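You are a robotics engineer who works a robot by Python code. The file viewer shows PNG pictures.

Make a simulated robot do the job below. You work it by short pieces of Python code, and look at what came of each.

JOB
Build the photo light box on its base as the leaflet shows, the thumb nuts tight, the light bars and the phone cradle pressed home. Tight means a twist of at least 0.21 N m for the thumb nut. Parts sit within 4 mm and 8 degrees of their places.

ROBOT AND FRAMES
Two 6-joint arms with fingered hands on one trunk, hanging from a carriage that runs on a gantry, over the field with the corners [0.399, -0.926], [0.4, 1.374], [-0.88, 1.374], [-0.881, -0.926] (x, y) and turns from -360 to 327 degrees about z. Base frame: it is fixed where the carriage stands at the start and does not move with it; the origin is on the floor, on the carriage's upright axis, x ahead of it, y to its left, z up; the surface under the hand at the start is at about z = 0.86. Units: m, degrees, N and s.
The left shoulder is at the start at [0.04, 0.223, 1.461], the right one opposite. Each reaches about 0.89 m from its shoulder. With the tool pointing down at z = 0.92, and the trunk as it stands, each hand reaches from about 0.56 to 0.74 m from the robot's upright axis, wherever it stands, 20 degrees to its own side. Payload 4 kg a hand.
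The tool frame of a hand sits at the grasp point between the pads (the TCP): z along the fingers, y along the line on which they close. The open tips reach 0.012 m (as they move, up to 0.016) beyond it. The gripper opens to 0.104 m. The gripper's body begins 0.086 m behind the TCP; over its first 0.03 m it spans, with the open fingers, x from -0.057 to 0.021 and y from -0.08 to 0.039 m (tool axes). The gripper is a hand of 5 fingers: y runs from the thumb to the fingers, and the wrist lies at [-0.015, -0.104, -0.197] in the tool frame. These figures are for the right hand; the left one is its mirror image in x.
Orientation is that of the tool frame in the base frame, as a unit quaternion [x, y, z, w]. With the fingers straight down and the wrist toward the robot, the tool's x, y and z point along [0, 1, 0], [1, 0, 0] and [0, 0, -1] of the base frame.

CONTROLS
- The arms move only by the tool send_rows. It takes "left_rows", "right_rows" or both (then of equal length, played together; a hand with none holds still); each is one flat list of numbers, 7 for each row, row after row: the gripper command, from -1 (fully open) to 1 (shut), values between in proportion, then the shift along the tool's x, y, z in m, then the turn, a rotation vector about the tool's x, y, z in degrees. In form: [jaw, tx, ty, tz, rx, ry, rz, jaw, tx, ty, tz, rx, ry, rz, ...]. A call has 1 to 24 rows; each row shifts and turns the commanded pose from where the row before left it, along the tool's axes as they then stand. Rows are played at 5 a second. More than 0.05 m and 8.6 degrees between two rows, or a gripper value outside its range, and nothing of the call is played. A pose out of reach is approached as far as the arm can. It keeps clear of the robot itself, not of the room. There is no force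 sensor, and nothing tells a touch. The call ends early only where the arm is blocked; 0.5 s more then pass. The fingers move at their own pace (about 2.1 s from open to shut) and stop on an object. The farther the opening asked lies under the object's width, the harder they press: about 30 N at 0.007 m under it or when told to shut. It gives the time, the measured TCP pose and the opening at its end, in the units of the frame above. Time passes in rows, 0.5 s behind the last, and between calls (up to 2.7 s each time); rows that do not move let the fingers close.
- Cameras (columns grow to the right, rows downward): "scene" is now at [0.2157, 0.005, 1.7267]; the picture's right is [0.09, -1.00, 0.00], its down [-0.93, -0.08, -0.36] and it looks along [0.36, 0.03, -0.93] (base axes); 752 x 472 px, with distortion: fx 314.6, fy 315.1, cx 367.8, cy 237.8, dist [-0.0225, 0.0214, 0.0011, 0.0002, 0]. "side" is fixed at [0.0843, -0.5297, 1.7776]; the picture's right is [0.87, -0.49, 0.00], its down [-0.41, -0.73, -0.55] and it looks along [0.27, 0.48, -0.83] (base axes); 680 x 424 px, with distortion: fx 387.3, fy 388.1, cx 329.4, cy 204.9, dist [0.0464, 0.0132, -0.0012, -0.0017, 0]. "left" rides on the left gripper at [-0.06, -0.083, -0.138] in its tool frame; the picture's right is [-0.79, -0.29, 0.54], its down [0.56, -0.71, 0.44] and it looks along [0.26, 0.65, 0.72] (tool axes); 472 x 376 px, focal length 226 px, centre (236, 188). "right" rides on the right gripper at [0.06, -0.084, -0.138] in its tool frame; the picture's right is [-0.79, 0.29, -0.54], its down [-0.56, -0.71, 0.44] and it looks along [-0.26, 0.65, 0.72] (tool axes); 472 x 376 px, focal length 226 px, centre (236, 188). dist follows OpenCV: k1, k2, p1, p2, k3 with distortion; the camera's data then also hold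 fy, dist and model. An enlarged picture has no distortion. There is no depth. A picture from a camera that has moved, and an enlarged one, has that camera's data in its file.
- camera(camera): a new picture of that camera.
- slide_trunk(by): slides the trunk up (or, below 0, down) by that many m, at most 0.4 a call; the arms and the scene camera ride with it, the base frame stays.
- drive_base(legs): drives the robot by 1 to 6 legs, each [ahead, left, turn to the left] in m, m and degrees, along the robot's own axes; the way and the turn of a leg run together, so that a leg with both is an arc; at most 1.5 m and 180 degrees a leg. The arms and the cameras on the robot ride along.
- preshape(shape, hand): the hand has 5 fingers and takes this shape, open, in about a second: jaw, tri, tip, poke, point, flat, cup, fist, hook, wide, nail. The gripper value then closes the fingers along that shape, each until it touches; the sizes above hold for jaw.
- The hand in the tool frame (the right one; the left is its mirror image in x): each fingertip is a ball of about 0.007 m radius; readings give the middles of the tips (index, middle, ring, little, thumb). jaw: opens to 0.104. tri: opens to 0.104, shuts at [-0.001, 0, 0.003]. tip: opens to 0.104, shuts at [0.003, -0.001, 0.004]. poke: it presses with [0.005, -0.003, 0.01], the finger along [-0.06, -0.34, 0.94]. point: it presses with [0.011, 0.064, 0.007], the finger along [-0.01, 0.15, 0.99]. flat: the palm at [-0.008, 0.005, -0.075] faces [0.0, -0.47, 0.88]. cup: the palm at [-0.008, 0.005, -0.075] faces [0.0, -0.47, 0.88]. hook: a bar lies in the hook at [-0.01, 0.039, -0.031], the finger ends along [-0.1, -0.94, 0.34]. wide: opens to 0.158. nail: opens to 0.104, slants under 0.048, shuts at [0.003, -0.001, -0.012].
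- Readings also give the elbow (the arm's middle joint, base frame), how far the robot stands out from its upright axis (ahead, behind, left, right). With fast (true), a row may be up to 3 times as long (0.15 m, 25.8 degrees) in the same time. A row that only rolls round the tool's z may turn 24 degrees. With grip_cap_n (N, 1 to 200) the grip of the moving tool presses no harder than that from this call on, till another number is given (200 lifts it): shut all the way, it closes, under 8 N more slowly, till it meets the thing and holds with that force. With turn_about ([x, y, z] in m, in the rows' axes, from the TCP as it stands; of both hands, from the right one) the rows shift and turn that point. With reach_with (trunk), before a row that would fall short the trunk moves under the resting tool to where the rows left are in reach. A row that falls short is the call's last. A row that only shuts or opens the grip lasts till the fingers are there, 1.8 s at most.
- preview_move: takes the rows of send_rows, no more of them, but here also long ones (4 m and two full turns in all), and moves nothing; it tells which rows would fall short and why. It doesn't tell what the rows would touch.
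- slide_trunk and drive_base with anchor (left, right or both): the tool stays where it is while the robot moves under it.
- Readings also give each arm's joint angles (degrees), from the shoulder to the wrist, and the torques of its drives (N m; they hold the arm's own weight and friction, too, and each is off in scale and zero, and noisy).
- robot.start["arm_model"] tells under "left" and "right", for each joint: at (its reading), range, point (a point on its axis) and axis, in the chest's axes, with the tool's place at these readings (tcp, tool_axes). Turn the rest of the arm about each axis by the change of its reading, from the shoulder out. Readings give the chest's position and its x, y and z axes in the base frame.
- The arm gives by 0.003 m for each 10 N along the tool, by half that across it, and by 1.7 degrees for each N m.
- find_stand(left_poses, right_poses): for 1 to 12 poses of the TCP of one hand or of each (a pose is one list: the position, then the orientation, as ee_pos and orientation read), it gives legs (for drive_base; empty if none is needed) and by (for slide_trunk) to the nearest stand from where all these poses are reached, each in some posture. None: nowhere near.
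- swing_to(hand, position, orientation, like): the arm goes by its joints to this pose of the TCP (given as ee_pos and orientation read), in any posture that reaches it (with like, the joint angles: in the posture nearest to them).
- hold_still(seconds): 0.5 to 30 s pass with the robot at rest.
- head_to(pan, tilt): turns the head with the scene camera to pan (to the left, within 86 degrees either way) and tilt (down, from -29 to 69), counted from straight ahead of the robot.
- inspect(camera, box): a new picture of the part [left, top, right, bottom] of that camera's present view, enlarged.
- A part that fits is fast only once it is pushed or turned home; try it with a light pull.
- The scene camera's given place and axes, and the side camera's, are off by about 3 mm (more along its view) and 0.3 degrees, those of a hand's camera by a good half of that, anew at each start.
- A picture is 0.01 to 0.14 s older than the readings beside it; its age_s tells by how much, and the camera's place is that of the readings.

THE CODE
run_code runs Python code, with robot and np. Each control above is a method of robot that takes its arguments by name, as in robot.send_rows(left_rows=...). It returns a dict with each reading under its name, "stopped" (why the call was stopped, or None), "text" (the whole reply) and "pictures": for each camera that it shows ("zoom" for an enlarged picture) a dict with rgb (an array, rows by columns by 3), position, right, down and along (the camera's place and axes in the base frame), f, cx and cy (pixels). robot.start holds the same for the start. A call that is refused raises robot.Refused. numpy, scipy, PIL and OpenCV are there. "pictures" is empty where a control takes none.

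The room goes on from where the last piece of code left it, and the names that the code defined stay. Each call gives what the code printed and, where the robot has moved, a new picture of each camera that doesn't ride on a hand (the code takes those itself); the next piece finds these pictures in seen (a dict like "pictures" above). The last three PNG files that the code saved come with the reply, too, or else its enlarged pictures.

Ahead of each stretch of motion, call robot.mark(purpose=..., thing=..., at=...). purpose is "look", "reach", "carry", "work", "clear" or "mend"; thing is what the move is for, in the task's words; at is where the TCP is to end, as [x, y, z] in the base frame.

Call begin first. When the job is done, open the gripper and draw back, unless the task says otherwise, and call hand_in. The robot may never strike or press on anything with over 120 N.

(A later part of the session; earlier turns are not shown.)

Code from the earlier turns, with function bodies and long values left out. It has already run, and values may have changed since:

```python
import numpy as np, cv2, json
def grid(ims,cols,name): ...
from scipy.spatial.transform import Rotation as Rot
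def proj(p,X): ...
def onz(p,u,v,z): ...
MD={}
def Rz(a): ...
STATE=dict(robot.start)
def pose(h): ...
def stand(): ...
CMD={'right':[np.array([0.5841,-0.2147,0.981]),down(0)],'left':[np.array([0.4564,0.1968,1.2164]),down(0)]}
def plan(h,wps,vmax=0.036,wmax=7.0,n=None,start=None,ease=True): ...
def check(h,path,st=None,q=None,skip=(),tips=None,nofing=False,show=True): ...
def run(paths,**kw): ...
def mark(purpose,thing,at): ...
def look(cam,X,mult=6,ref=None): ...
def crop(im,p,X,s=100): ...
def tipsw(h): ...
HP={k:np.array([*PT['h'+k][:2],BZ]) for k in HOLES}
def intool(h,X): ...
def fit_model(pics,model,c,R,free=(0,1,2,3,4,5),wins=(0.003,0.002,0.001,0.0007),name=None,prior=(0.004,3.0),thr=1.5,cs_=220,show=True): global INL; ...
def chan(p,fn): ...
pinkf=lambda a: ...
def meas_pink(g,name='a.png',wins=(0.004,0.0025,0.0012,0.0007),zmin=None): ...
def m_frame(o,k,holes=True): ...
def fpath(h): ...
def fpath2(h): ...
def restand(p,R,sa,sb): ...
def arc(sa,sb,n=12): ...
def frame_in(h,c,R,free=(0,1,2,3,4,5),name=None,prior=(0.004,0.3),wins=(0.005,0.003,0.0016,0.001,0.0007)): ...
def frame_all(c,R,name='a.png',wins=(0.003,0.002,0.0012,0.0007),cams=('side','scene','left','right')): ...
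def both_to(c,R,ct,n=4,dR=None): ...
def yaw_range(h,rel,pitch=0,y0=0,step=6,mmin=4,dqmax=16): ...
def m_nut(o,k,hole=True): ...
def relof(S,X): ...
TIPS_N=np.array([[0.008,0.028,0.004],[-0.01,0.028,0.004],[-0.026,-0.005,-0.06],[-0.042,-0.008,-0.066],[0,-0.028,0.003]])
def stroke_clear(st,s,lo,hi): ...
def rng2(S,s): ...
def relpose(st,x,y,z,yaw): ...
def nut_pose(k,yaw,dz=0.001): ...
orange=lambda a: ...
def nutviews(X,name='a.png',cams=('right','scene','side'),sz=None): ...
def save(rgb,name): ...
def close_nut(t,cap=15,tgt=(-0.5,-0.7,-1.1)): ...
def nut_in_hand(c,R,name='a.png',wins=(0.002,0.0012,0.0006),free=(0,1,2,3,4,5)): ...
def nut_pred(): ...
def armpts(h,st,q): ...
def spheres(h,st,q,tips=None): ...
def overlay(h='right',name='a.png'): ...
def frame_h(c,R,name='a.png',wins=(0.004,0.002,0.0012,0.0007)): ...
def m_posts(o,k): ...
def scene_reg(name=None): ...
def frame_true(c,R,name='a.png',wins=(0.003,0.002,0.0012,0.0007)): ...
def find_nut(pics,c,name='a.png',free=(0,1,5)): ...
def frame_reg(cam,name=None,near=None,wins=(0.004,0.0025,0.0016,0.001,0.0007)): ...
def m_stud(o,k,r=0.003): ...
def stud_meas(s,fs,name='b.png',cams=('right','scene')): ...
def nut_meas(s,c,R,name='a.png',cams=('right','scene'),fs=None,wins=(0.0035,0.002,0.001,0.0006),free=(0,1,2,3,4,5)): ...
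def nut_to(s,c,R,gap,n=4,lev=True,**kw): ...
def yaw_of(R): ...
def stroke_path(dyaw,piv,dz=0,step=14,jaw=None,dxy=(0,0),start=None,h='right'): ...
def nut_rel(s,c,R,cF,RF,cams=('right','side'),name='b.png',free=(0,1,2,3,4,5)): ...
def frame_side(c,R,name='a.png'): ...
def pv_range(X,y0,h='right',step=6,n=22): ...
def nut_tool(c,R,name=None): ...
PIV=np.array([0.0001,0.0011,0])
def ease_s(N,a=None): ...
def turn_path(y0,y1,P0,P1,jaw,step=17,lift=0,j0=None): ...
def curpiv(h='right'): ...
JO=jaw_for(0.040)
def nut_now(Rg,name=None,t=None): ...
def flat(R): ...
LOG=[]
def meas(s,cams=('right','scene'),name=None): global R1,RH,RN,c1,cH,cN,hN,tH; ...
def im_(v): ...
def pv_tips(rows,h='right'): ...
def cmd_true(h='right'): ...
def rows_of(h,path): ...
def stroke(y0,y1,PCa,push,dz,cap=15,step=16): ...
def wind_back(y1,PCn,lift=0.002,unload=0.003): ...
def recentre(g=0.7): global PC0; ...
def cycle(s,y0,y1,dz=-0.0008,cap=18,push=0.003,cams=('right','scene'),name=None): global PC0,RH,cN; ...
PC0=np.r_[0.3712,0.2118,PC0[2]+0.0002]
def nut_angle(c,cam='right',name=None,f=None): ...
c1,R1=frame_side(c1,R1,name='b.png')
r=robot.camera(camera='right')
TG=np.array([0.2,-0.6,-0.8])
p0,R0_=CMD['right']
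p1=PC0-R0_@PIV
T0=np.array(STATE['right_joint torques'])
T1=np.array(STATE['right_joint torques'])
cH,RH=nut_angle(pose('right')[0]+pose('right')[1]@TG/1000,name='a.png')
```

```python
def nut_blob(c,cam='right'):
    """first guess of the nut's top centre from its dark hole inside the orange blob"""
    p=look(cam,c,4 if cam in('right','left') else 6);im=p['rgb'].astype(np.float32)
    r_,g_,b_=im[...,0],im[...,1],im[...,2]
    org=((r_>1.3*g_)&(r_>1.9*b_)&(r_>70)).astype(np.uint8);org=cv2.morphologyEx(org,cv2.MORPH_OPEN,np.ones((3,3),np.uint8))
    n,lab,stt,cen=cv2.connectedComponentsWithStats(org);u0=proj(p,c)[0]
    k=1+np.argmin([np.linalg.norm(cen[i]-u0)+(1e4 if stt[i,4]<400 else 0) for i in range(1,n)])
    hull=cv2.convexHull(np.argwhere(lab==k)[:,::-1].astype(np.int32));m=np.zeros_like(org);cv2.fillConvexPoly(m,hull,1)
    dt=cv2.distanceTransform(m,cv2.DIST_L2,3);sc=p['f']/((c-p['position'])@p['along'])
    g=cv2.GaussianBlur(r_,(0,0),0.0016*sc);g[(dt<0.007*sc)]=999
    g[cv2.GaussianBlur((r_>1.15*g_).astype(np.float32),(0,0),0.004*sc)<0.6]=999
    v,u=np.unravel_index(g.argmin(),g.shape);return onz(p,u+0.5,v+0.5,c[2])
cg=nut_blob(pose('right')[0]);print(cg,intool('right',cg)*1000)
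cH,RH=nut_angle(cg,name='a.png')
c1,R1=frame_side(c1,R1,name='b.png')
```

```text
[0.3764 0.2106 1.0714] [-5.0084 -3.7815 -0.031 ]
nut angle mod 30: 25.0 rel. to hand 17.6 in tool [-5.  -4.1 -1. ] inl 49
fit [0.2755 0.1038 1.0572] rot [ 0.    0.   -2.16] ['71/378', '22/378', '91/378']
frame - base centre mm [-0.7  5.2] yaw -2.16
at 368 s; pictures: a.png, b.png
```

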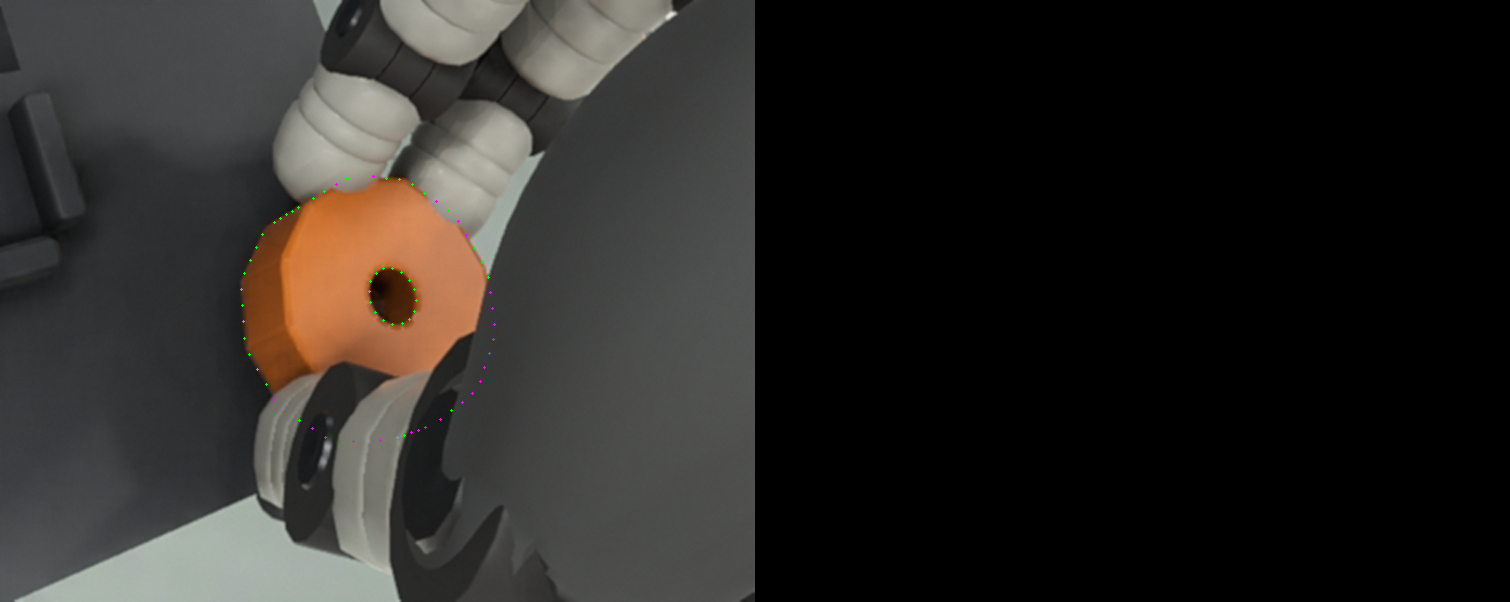

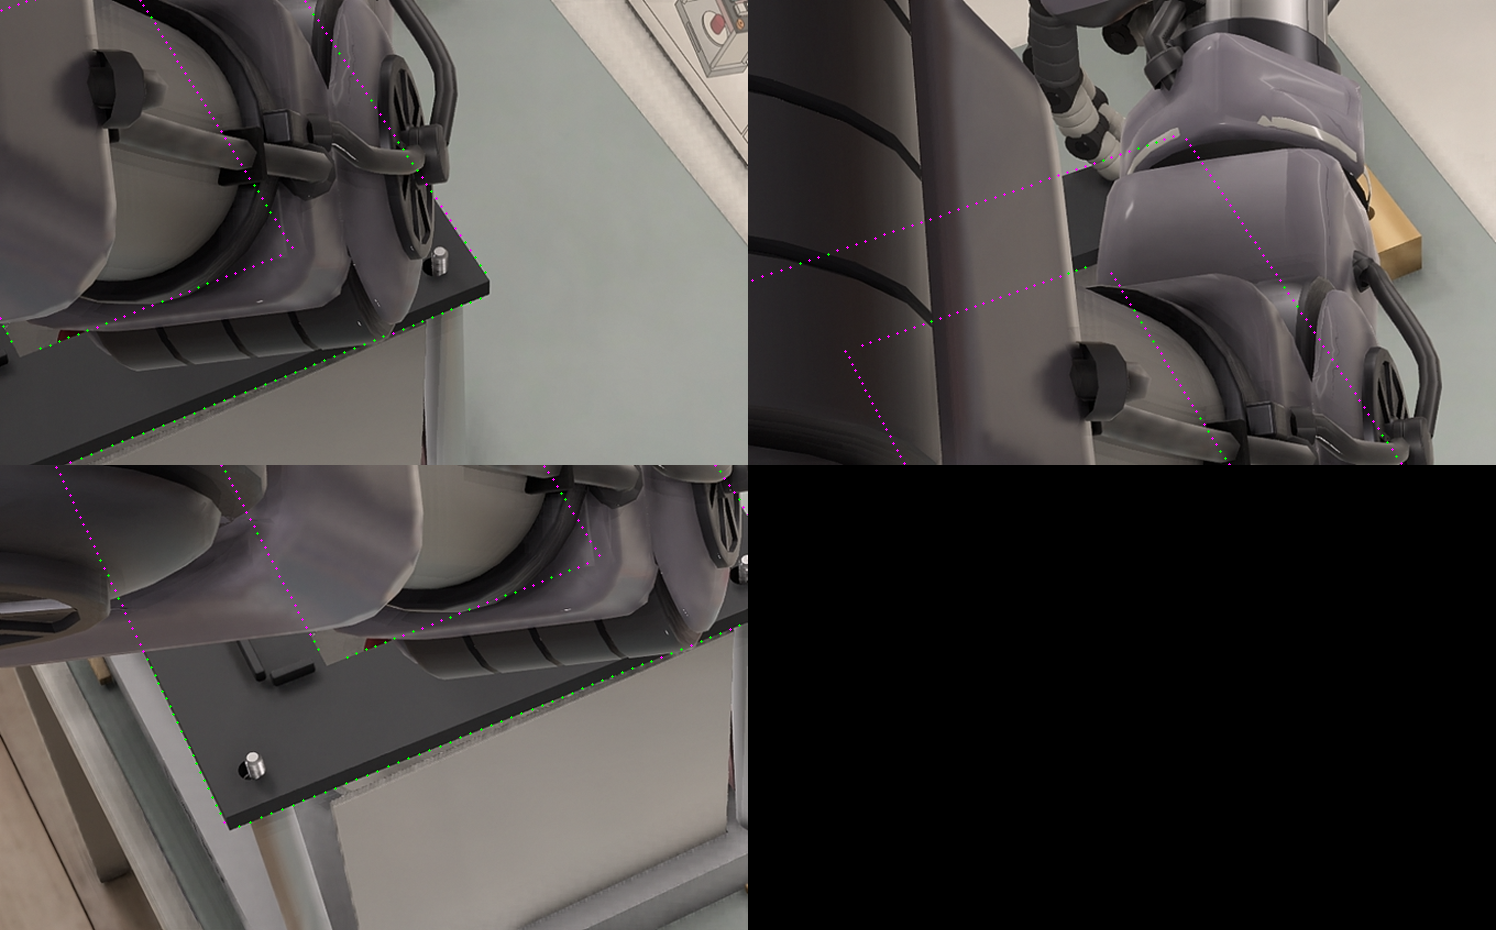

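```python
Pn=curpiv()
run({'right':turn_path(132,117,Pn,Pn+[-0.002,0,-0.0003],1.0,step=7)})
T2=np.array(STATE['right_joint torques']);print(T2,T2-T0,STATE['right_fingertips'])
cg=nut_blob(pose('right')[0]);cH,RH=nut_angle(cg,name='a.png')
c1,R1=frame_side(c1,R1,name='b.png')
print(MD['right'].keys())
```

```text
right tcp [0.3648 0.2144 1.0699] err mm [-3.   4.5 -0.3] deg [0.45 0.11 0.18] open 0.0094 q [ 23.2  12.6  81.8  41.2 -81.3 -50.7] t 368.9
[11.93  9.54 -0.34  7.07 -2.17 -0.88 -0.03] [-5.46  5.55 -0.61 -0.33 -2.18 -1.02  0.03] [[0.0065, 0.0076, 0.0015], [-0.01, 0.0088, 0.003], [-0.0273, -0.0041, -0.0647], [-0.0429, -0.0065, -0.071], [0.0071, 0.0045, -0.0043]]
nut angle mod 30: 12.2 rel. to hand 15.0 in tool [54.6  6.4  0. ] inl 5
fit [0.276  0.1014 1.0572] rot [ 0.    0.   -2.22] ['53/378', '40/378', '52/378']
frame - base centre mm [-0.2  2.8] yaw -2.22
dict_keys(['q0', 'lim', 'pt', 'ax', 'tcp', 'R'])
at 369 s; pictures: scene, side, a.png, b.png
```

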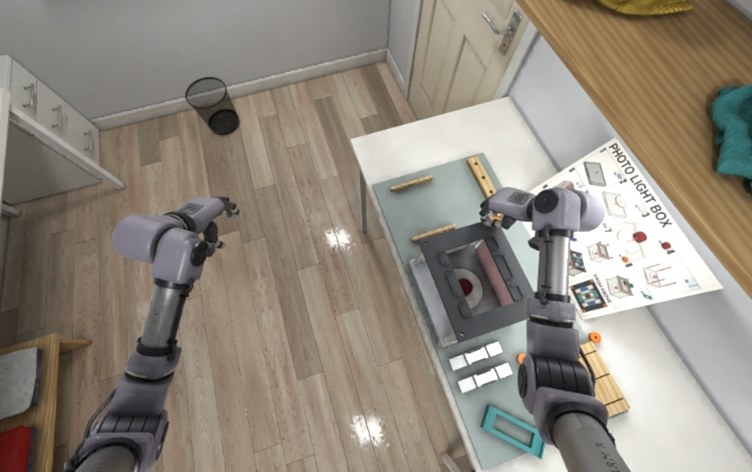

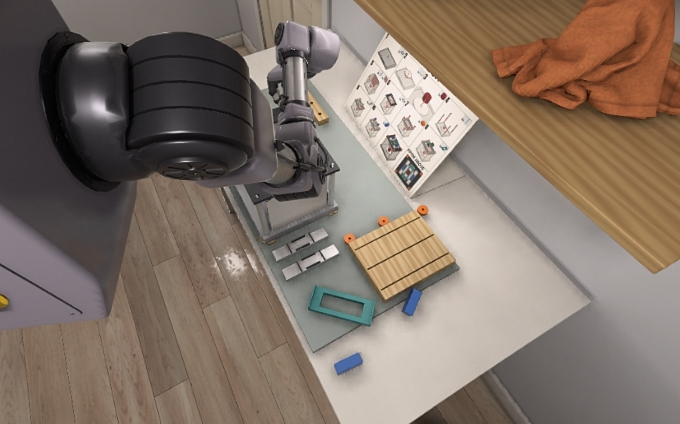

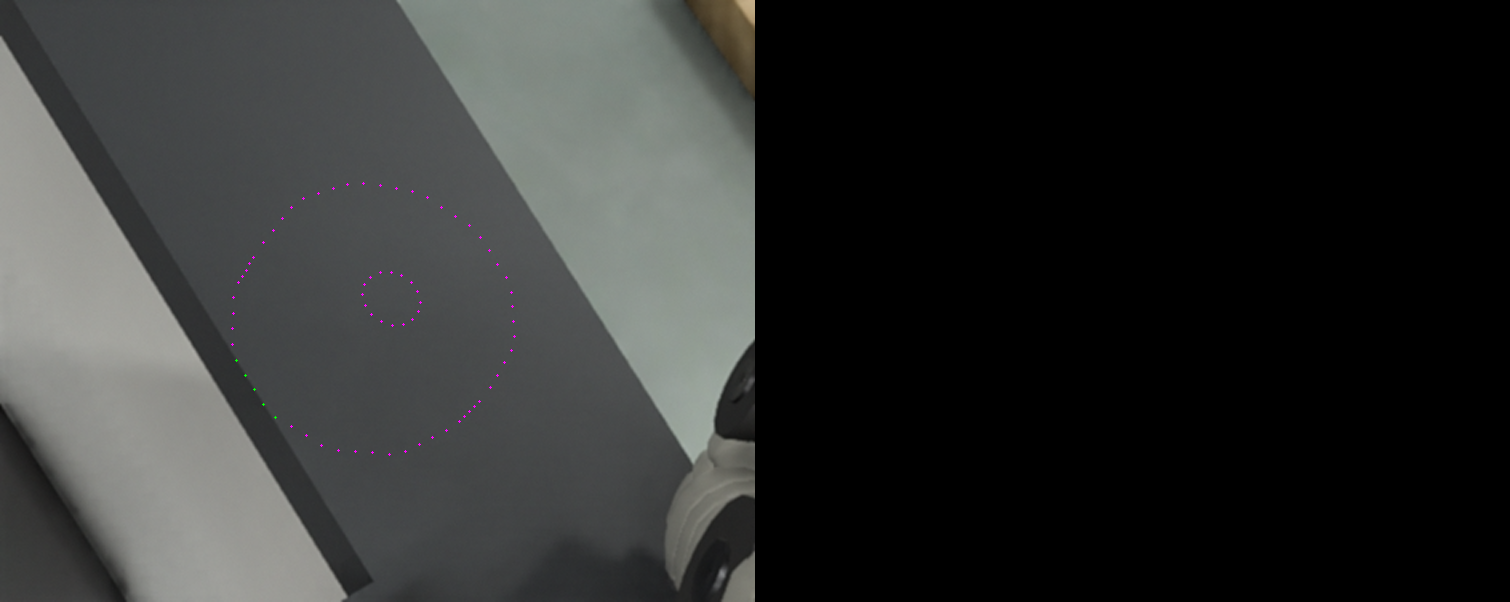

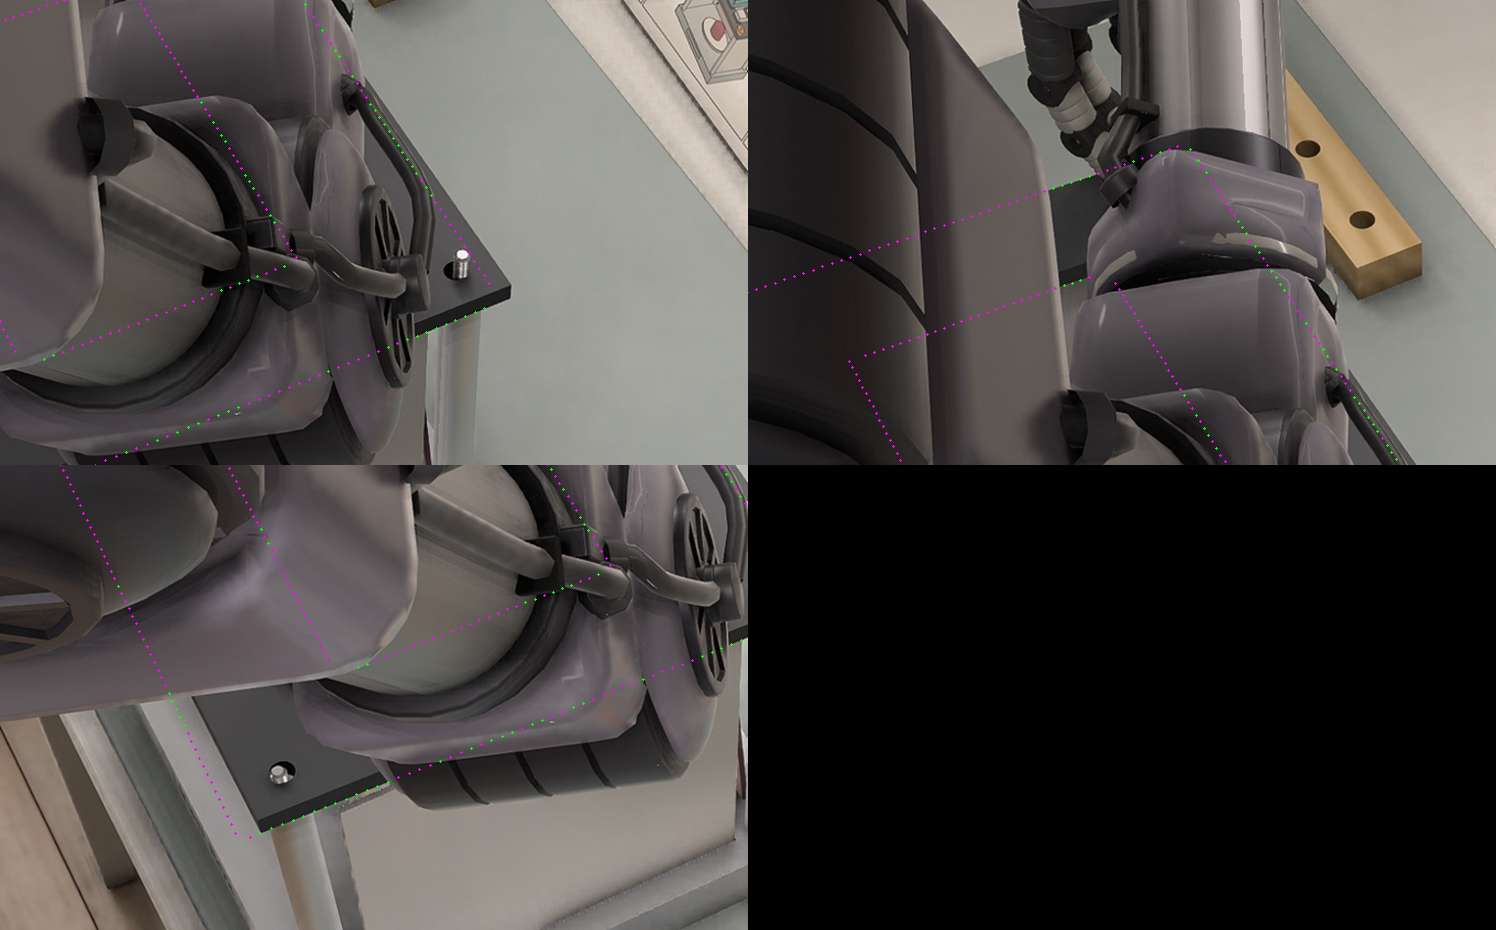

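```python
X=pose('right')[0]
p=look('right',X+[0.005,-0.005,0],2.5);a=cv2.resize(p['rgb'],None,fx=2,fy=2,interpolation=cv2.INTER_CUBIC)
p=look('scene',X+[0.005,-0.005,0],6);b=cv2.resize(crop(p['rgb'],p,X,150),(752,752),interpolation=cv2.INTER_CUBIC)
grid([a,b],2,'a.png')
ims=[]
for X_ in(np.r_[HP['NL'][:2],1.0],np.r_[HP['NR'][:2],0.98]):
    p=look('scene',X_,6);ims.append(cv2.resize(p['rgb'],None,fx=1.3,fy=1.3,interpolation=cv2.INTER_CUBIC))
for X_ in(np.r_[HP['FR'][:2],0.93],np.r_[HP['NR'][:2],0.96]):
    p=look('side',X_,6);ims.append(cv2.resize(p['rgb'],None,fx=1.4,fy=1.4,interpolation=cv2.INTER_CUBIC))
grid(ims,2,'b.png')
print(tipsw('right'))
```

```text
[[0.3555 0.2182 1.0684]
 [0.3697 0.2268 1.067 ]
 [0.3911 0.2227 1.1346]
 [0.4061 0.2277 1.1409]
 [0.3564 0.2151 1.0742]]
at 369 s; pictures: a.png, b.png
```

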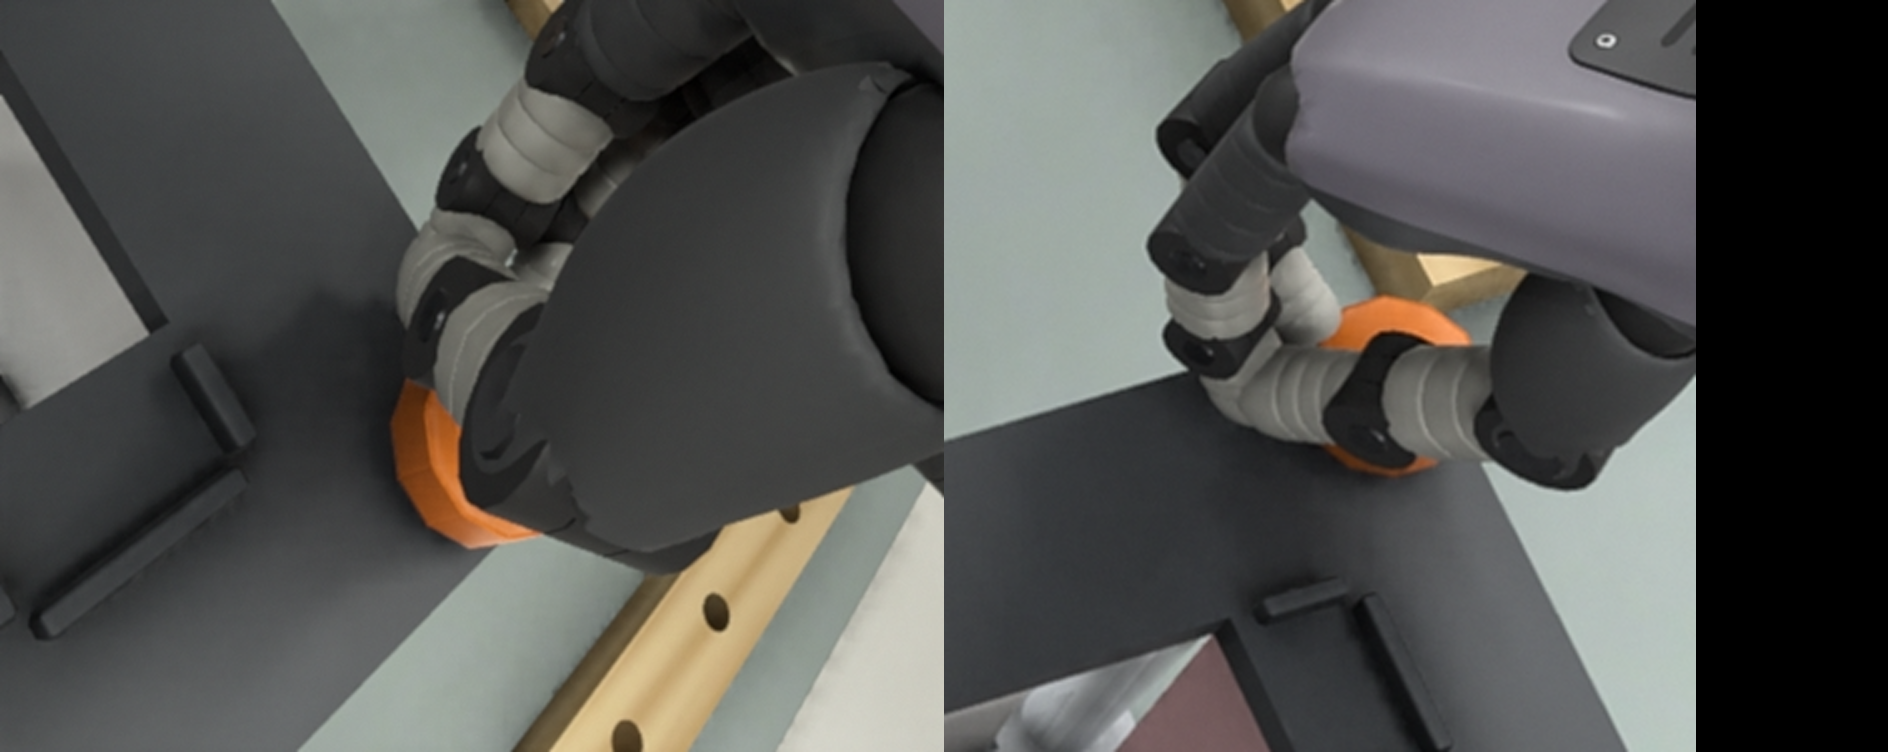

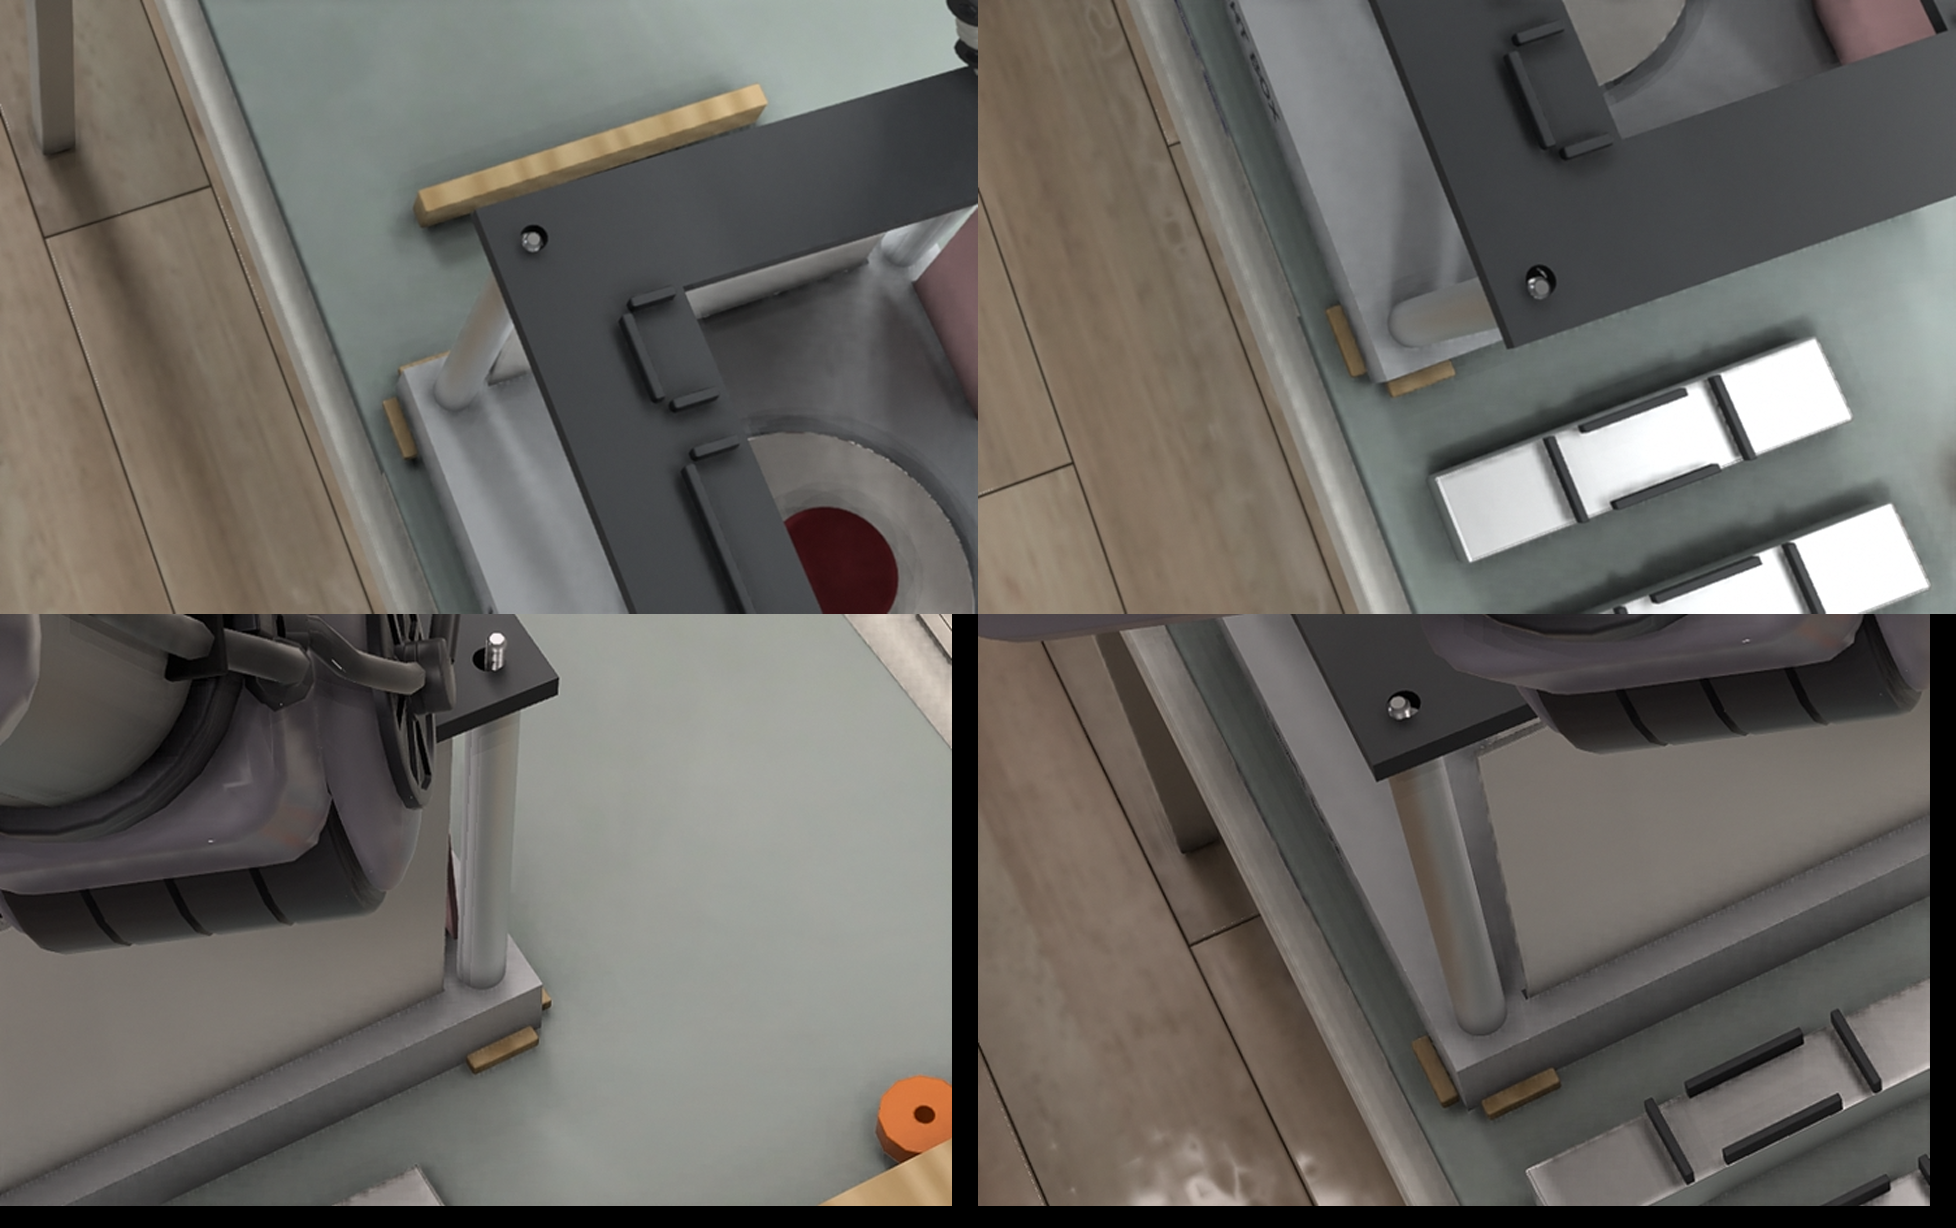

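```python
p0,R0_=CMD['right']
pa=plan('right',[(p0+[-0.006,0.008,0.001],R0_,1.0),(p0+[-0.010,0.014,0.005],R0_,1.0),(p0+[-0.010,0.014,0.018],R0_,1.0)],n=7)
pa+=[(pa[-1][0],R0_,JO)]
check('right',pa,skip=('postFL','top','box'),tips=TIPS_N,nofing=True)
mark('mend','thumb nut',pa[-1][0]);run({'right':pa})
c1,R1=frame_side(np.array([0.2755,0.0995,1.0572]),Rz(-0.4),name='b.png')
ims=[]
for X_ in(np.r_[HP['NL'][:2],1.0],np.r_[HP['NR'][:2],0.98],np.r_[HP['FL'][:2],1.05]):
    p=look('scene',X_,6);ims.append(cv2.resize(p['rgb'],None,fx=1.3,fy=1.3,interpolation=cv2.INTER_CUBIC))
p=look('right',np.r_[HP['FL'][:2],1.06],2);ims.append(cv2.resize(p['rgb'],None,fx=1.6,fy=1.6,interpolation=cv2.INTER_CUBIC))
grid(ims,2,'a.png')
```

```text
right 8 rows; joint margin (31.2, 6, array([ 25.,  11.,  83.,  39., -84., -49.])) clear (0.055, 'shelf', 'hand', 6) max step 0.8 end [ 25.  11.  83.  39. -84. -49.]
right tcp [0.3565 0.2235 1.0885] err mm [-1.3 -0.4  0.3] deg [ 0.14 -0.08  0.18] open 0.0378 q [ 24.7  10.9  83.3  38.8 -83.8 -48.8] t 371.4
fit [0.2758 0.0983 1.0572] rot [ 0.    0.   -0.51] ['68/378', '34/378', '50/378']
frame - base centre mm [-0.3 -0.3] yaw -0.51
at 371 s; pictures: scene, side, b.png, a.png
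```

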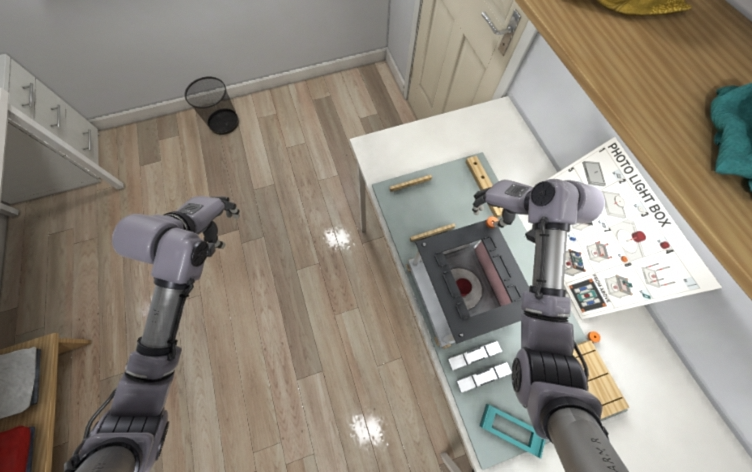

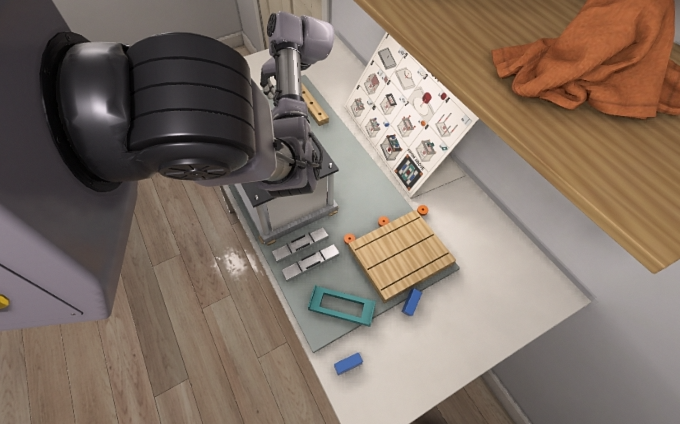

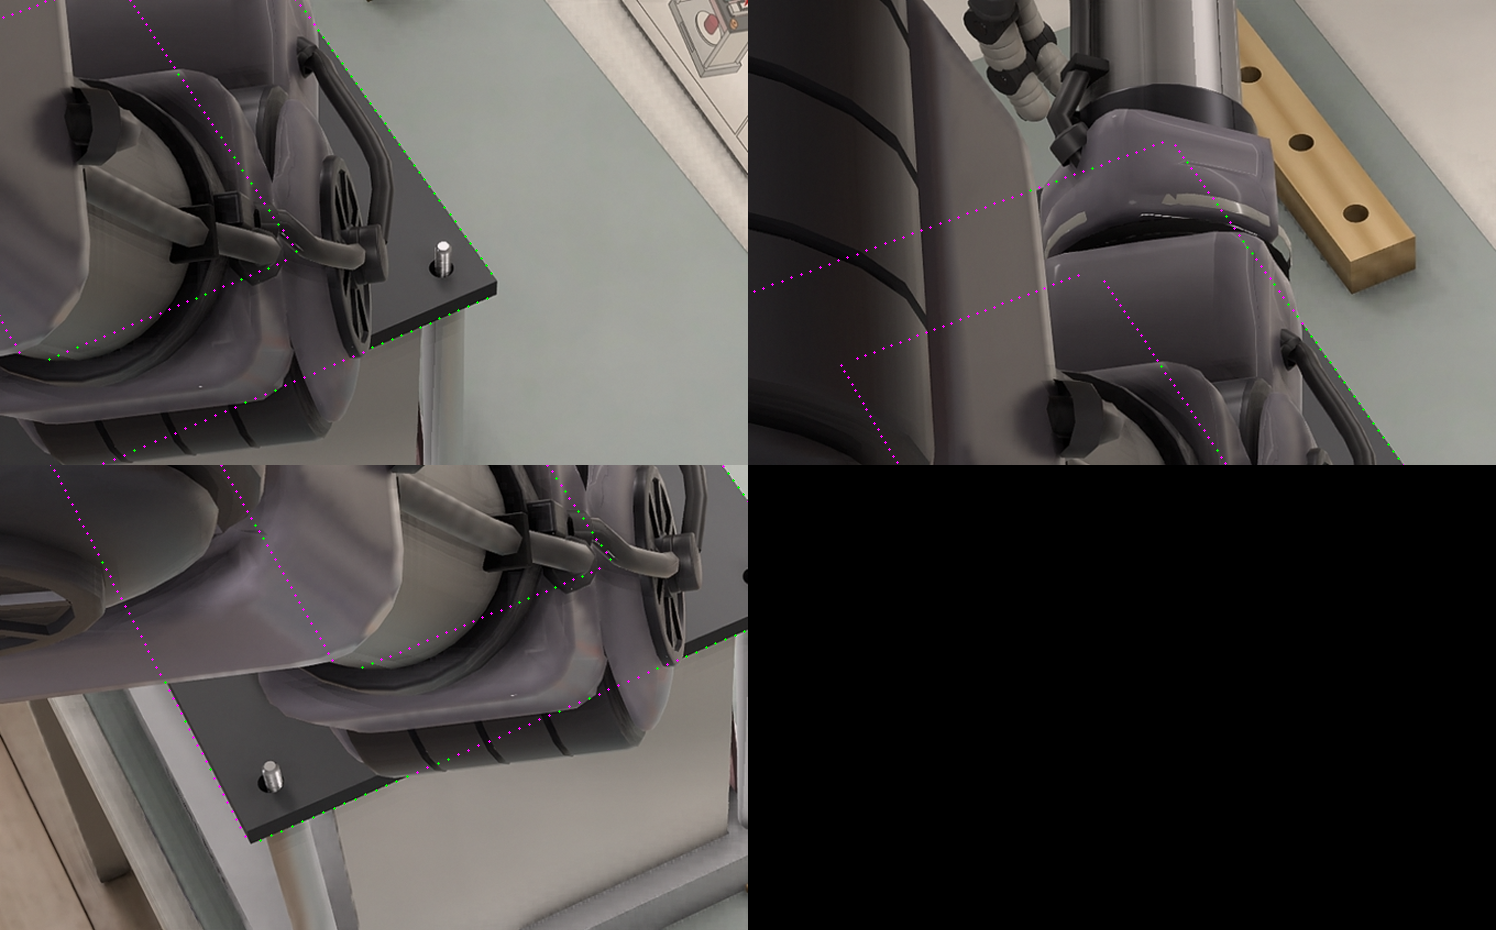

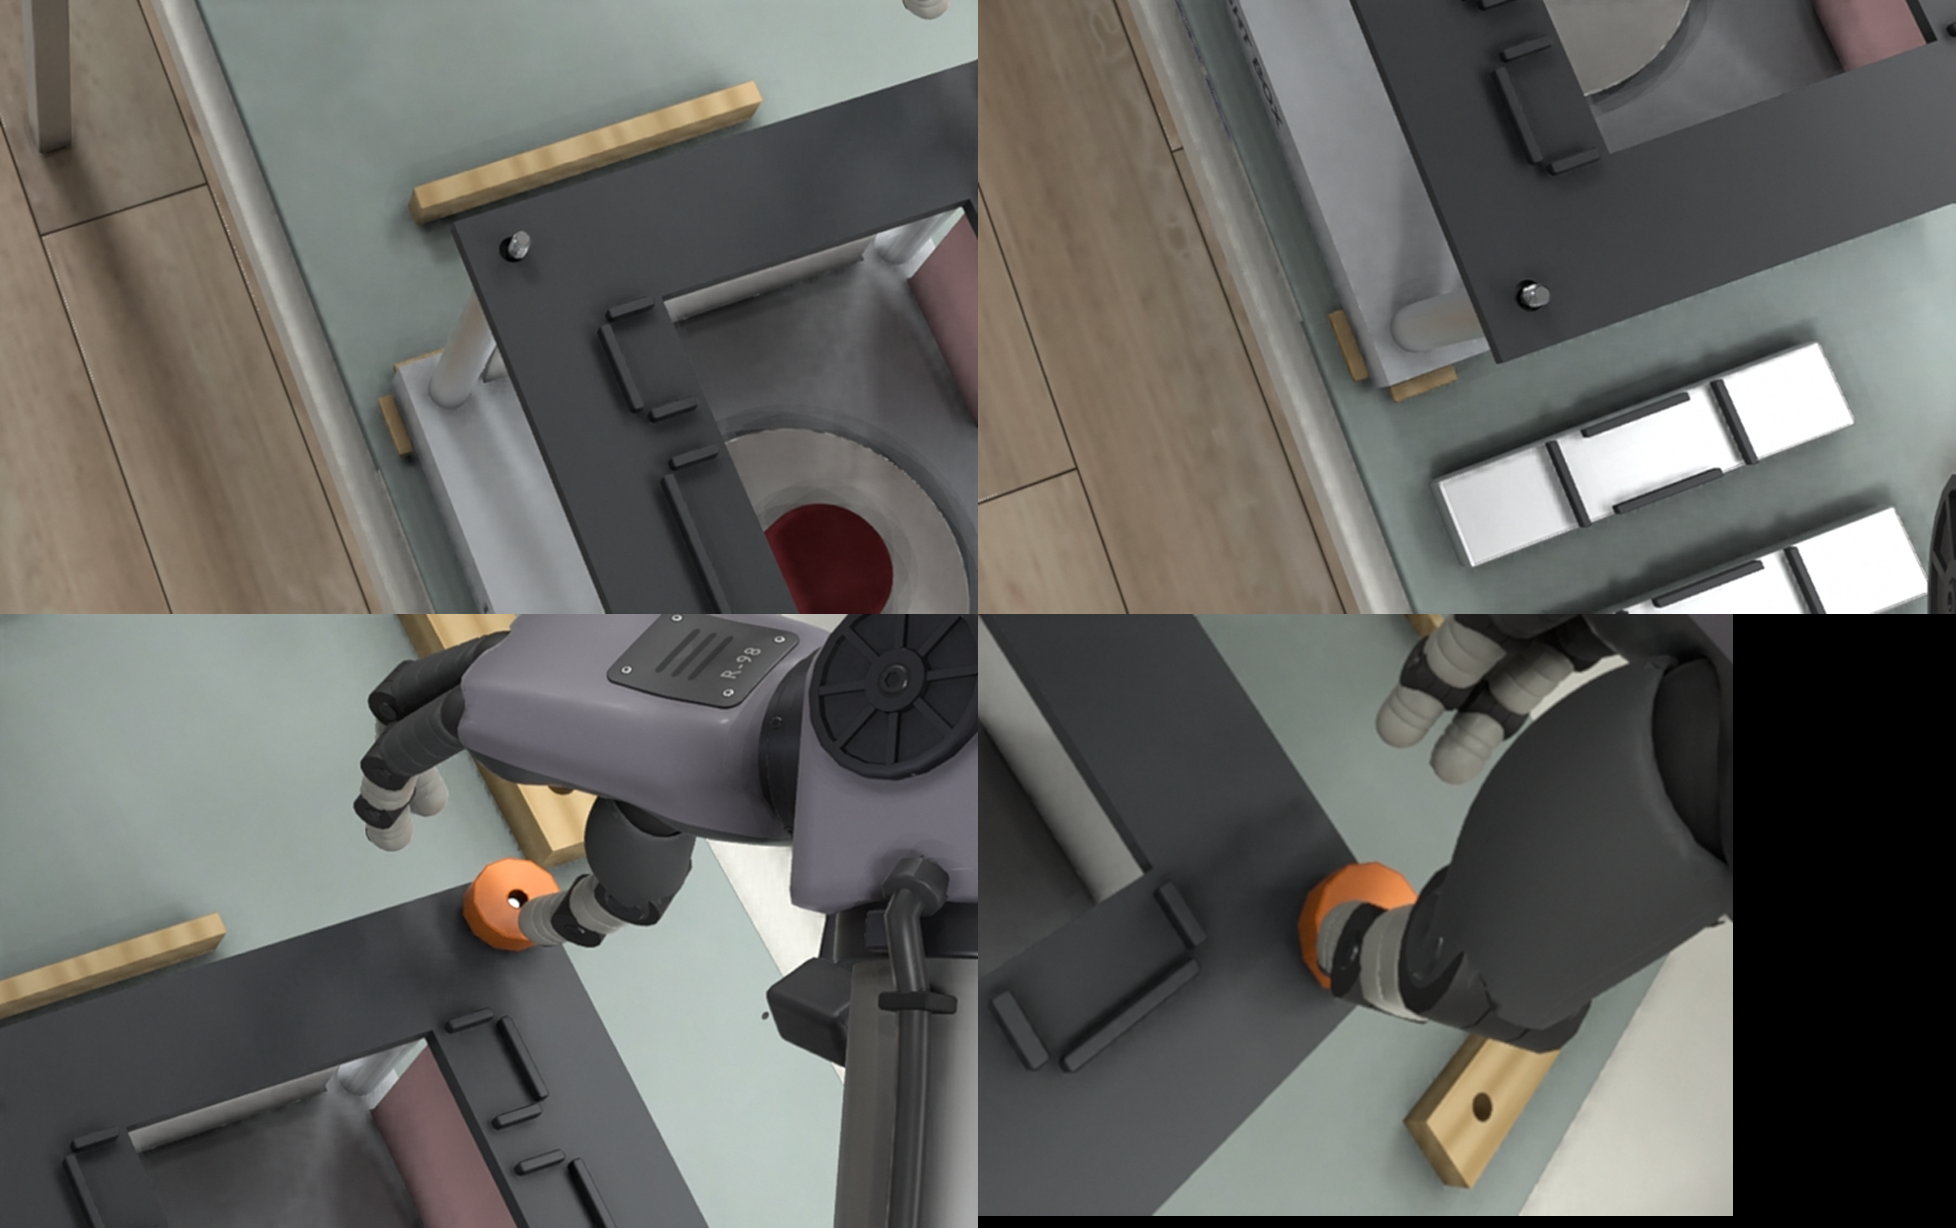

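```python
T3=np.array(STATE['right_joint torques']);print(T0,T1,T3)
def jac(h,q,st=None,X=None):
    st=stand() if st is None else st;M=MD[h];Rc=np.eye(3);tc=np.zeros(3);A=[];Pp=[]
    for i in range(6):
        a=Rc@M['ax'][i];p=Rc@M['pt'][i]+tc;A.append(a);Pp.append(p)
        dR=Rot.from_rotvec(a*np.radians(q[i]-M['q0'][i])).as_matrix();tc=dR@(tc-p)+p;Rc=dR@Rc
    tcp=Rc@M['tcp']+tc;Rb=Rz(st[2])
    J=np.array([np.r_[Rb@np.cross(a,tcp-p),Rb@a] for a,p in zip(A,Pp)]).T
    return J,Rb@tcp+st[[0,1,3]]
J,tc=jac('right',np.array([28.7,13.8,73.8,46.9,-88.6,-66.1]));print(J.round(3),tc)
idx=[0,1,3,4,5,6]
def wrench(dT,J,r=np.zeros(3)):
    sg=np.array([0.8,0.8,0.6,0.2,0.2,0.04]);pr=np.array([8,8,8,0.08,0.08,1.0])
    G=np.eye(6);G[3:,:3]=np.array([[0,-r[2],r[1]],[r[2],0,-r[0]],[-r[1],r[0],0]])
    A=J.T@G/sg[:,None];H=A.T@A+np.diag(1/pr**2);W=np.linalg.solve(H,A.T@(dT[idx]/sg))
    print('force',W[:3].round(1),'twist',W[5].round(3),'+-',np.sqrt(np.linalg.inv(H)[5,5]).round(3));return W
Tb=T0+(T3-T0)*25/40;Tb[6]=-0.02
W=wrench(T1-Tb,J,np.array([0.006,0.001,-0.005]))
cg=np.r_[HP['FL'][:2],1.072];f=frame_reg('scene');cS,RS=nut_angle(cg,'scene',name='a.png',f=f)
```

```text
[17.39  3.99  0.27  7.4   0.01  0.14 -0.06] [15.41  5.2  -0.48  7.05 -0.39  0.64  0.22] [14.73  3.05 -0.18  7.36 -0.11  0.42 -0.03]
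[[ 0.187  0.599  0.027 -0.212  0.089 -0.034]
 [ 0.431 -0.291  0.186  0.096  0.201 -0.015]
 [ 0.527  0.052  0.328  0.051  0.031  0.009]
 [ 0.918 -0.348  0.846  0.447  0.79  -0.408]
 [-0.397 -0.805 -0.491  0.866 -0.266  0.445]
 [ 0.    -0.48   0.209  0.224 -0.552 -0.798]] [0.37   0.2096 1.0705]
force [ 1.5 -0.2 -0.6] twist -0.366 +- 0.074
  camera off by [ 0.8 -2.2 -1.4] [-0.09 -0.06  0.57]
  inliers 845
nut angle mod 30: 18.2 rel. to hand 9.0 in tool [ -9.3 -14.   18.6] inl 59
at 371 s; pictures: a.png
```

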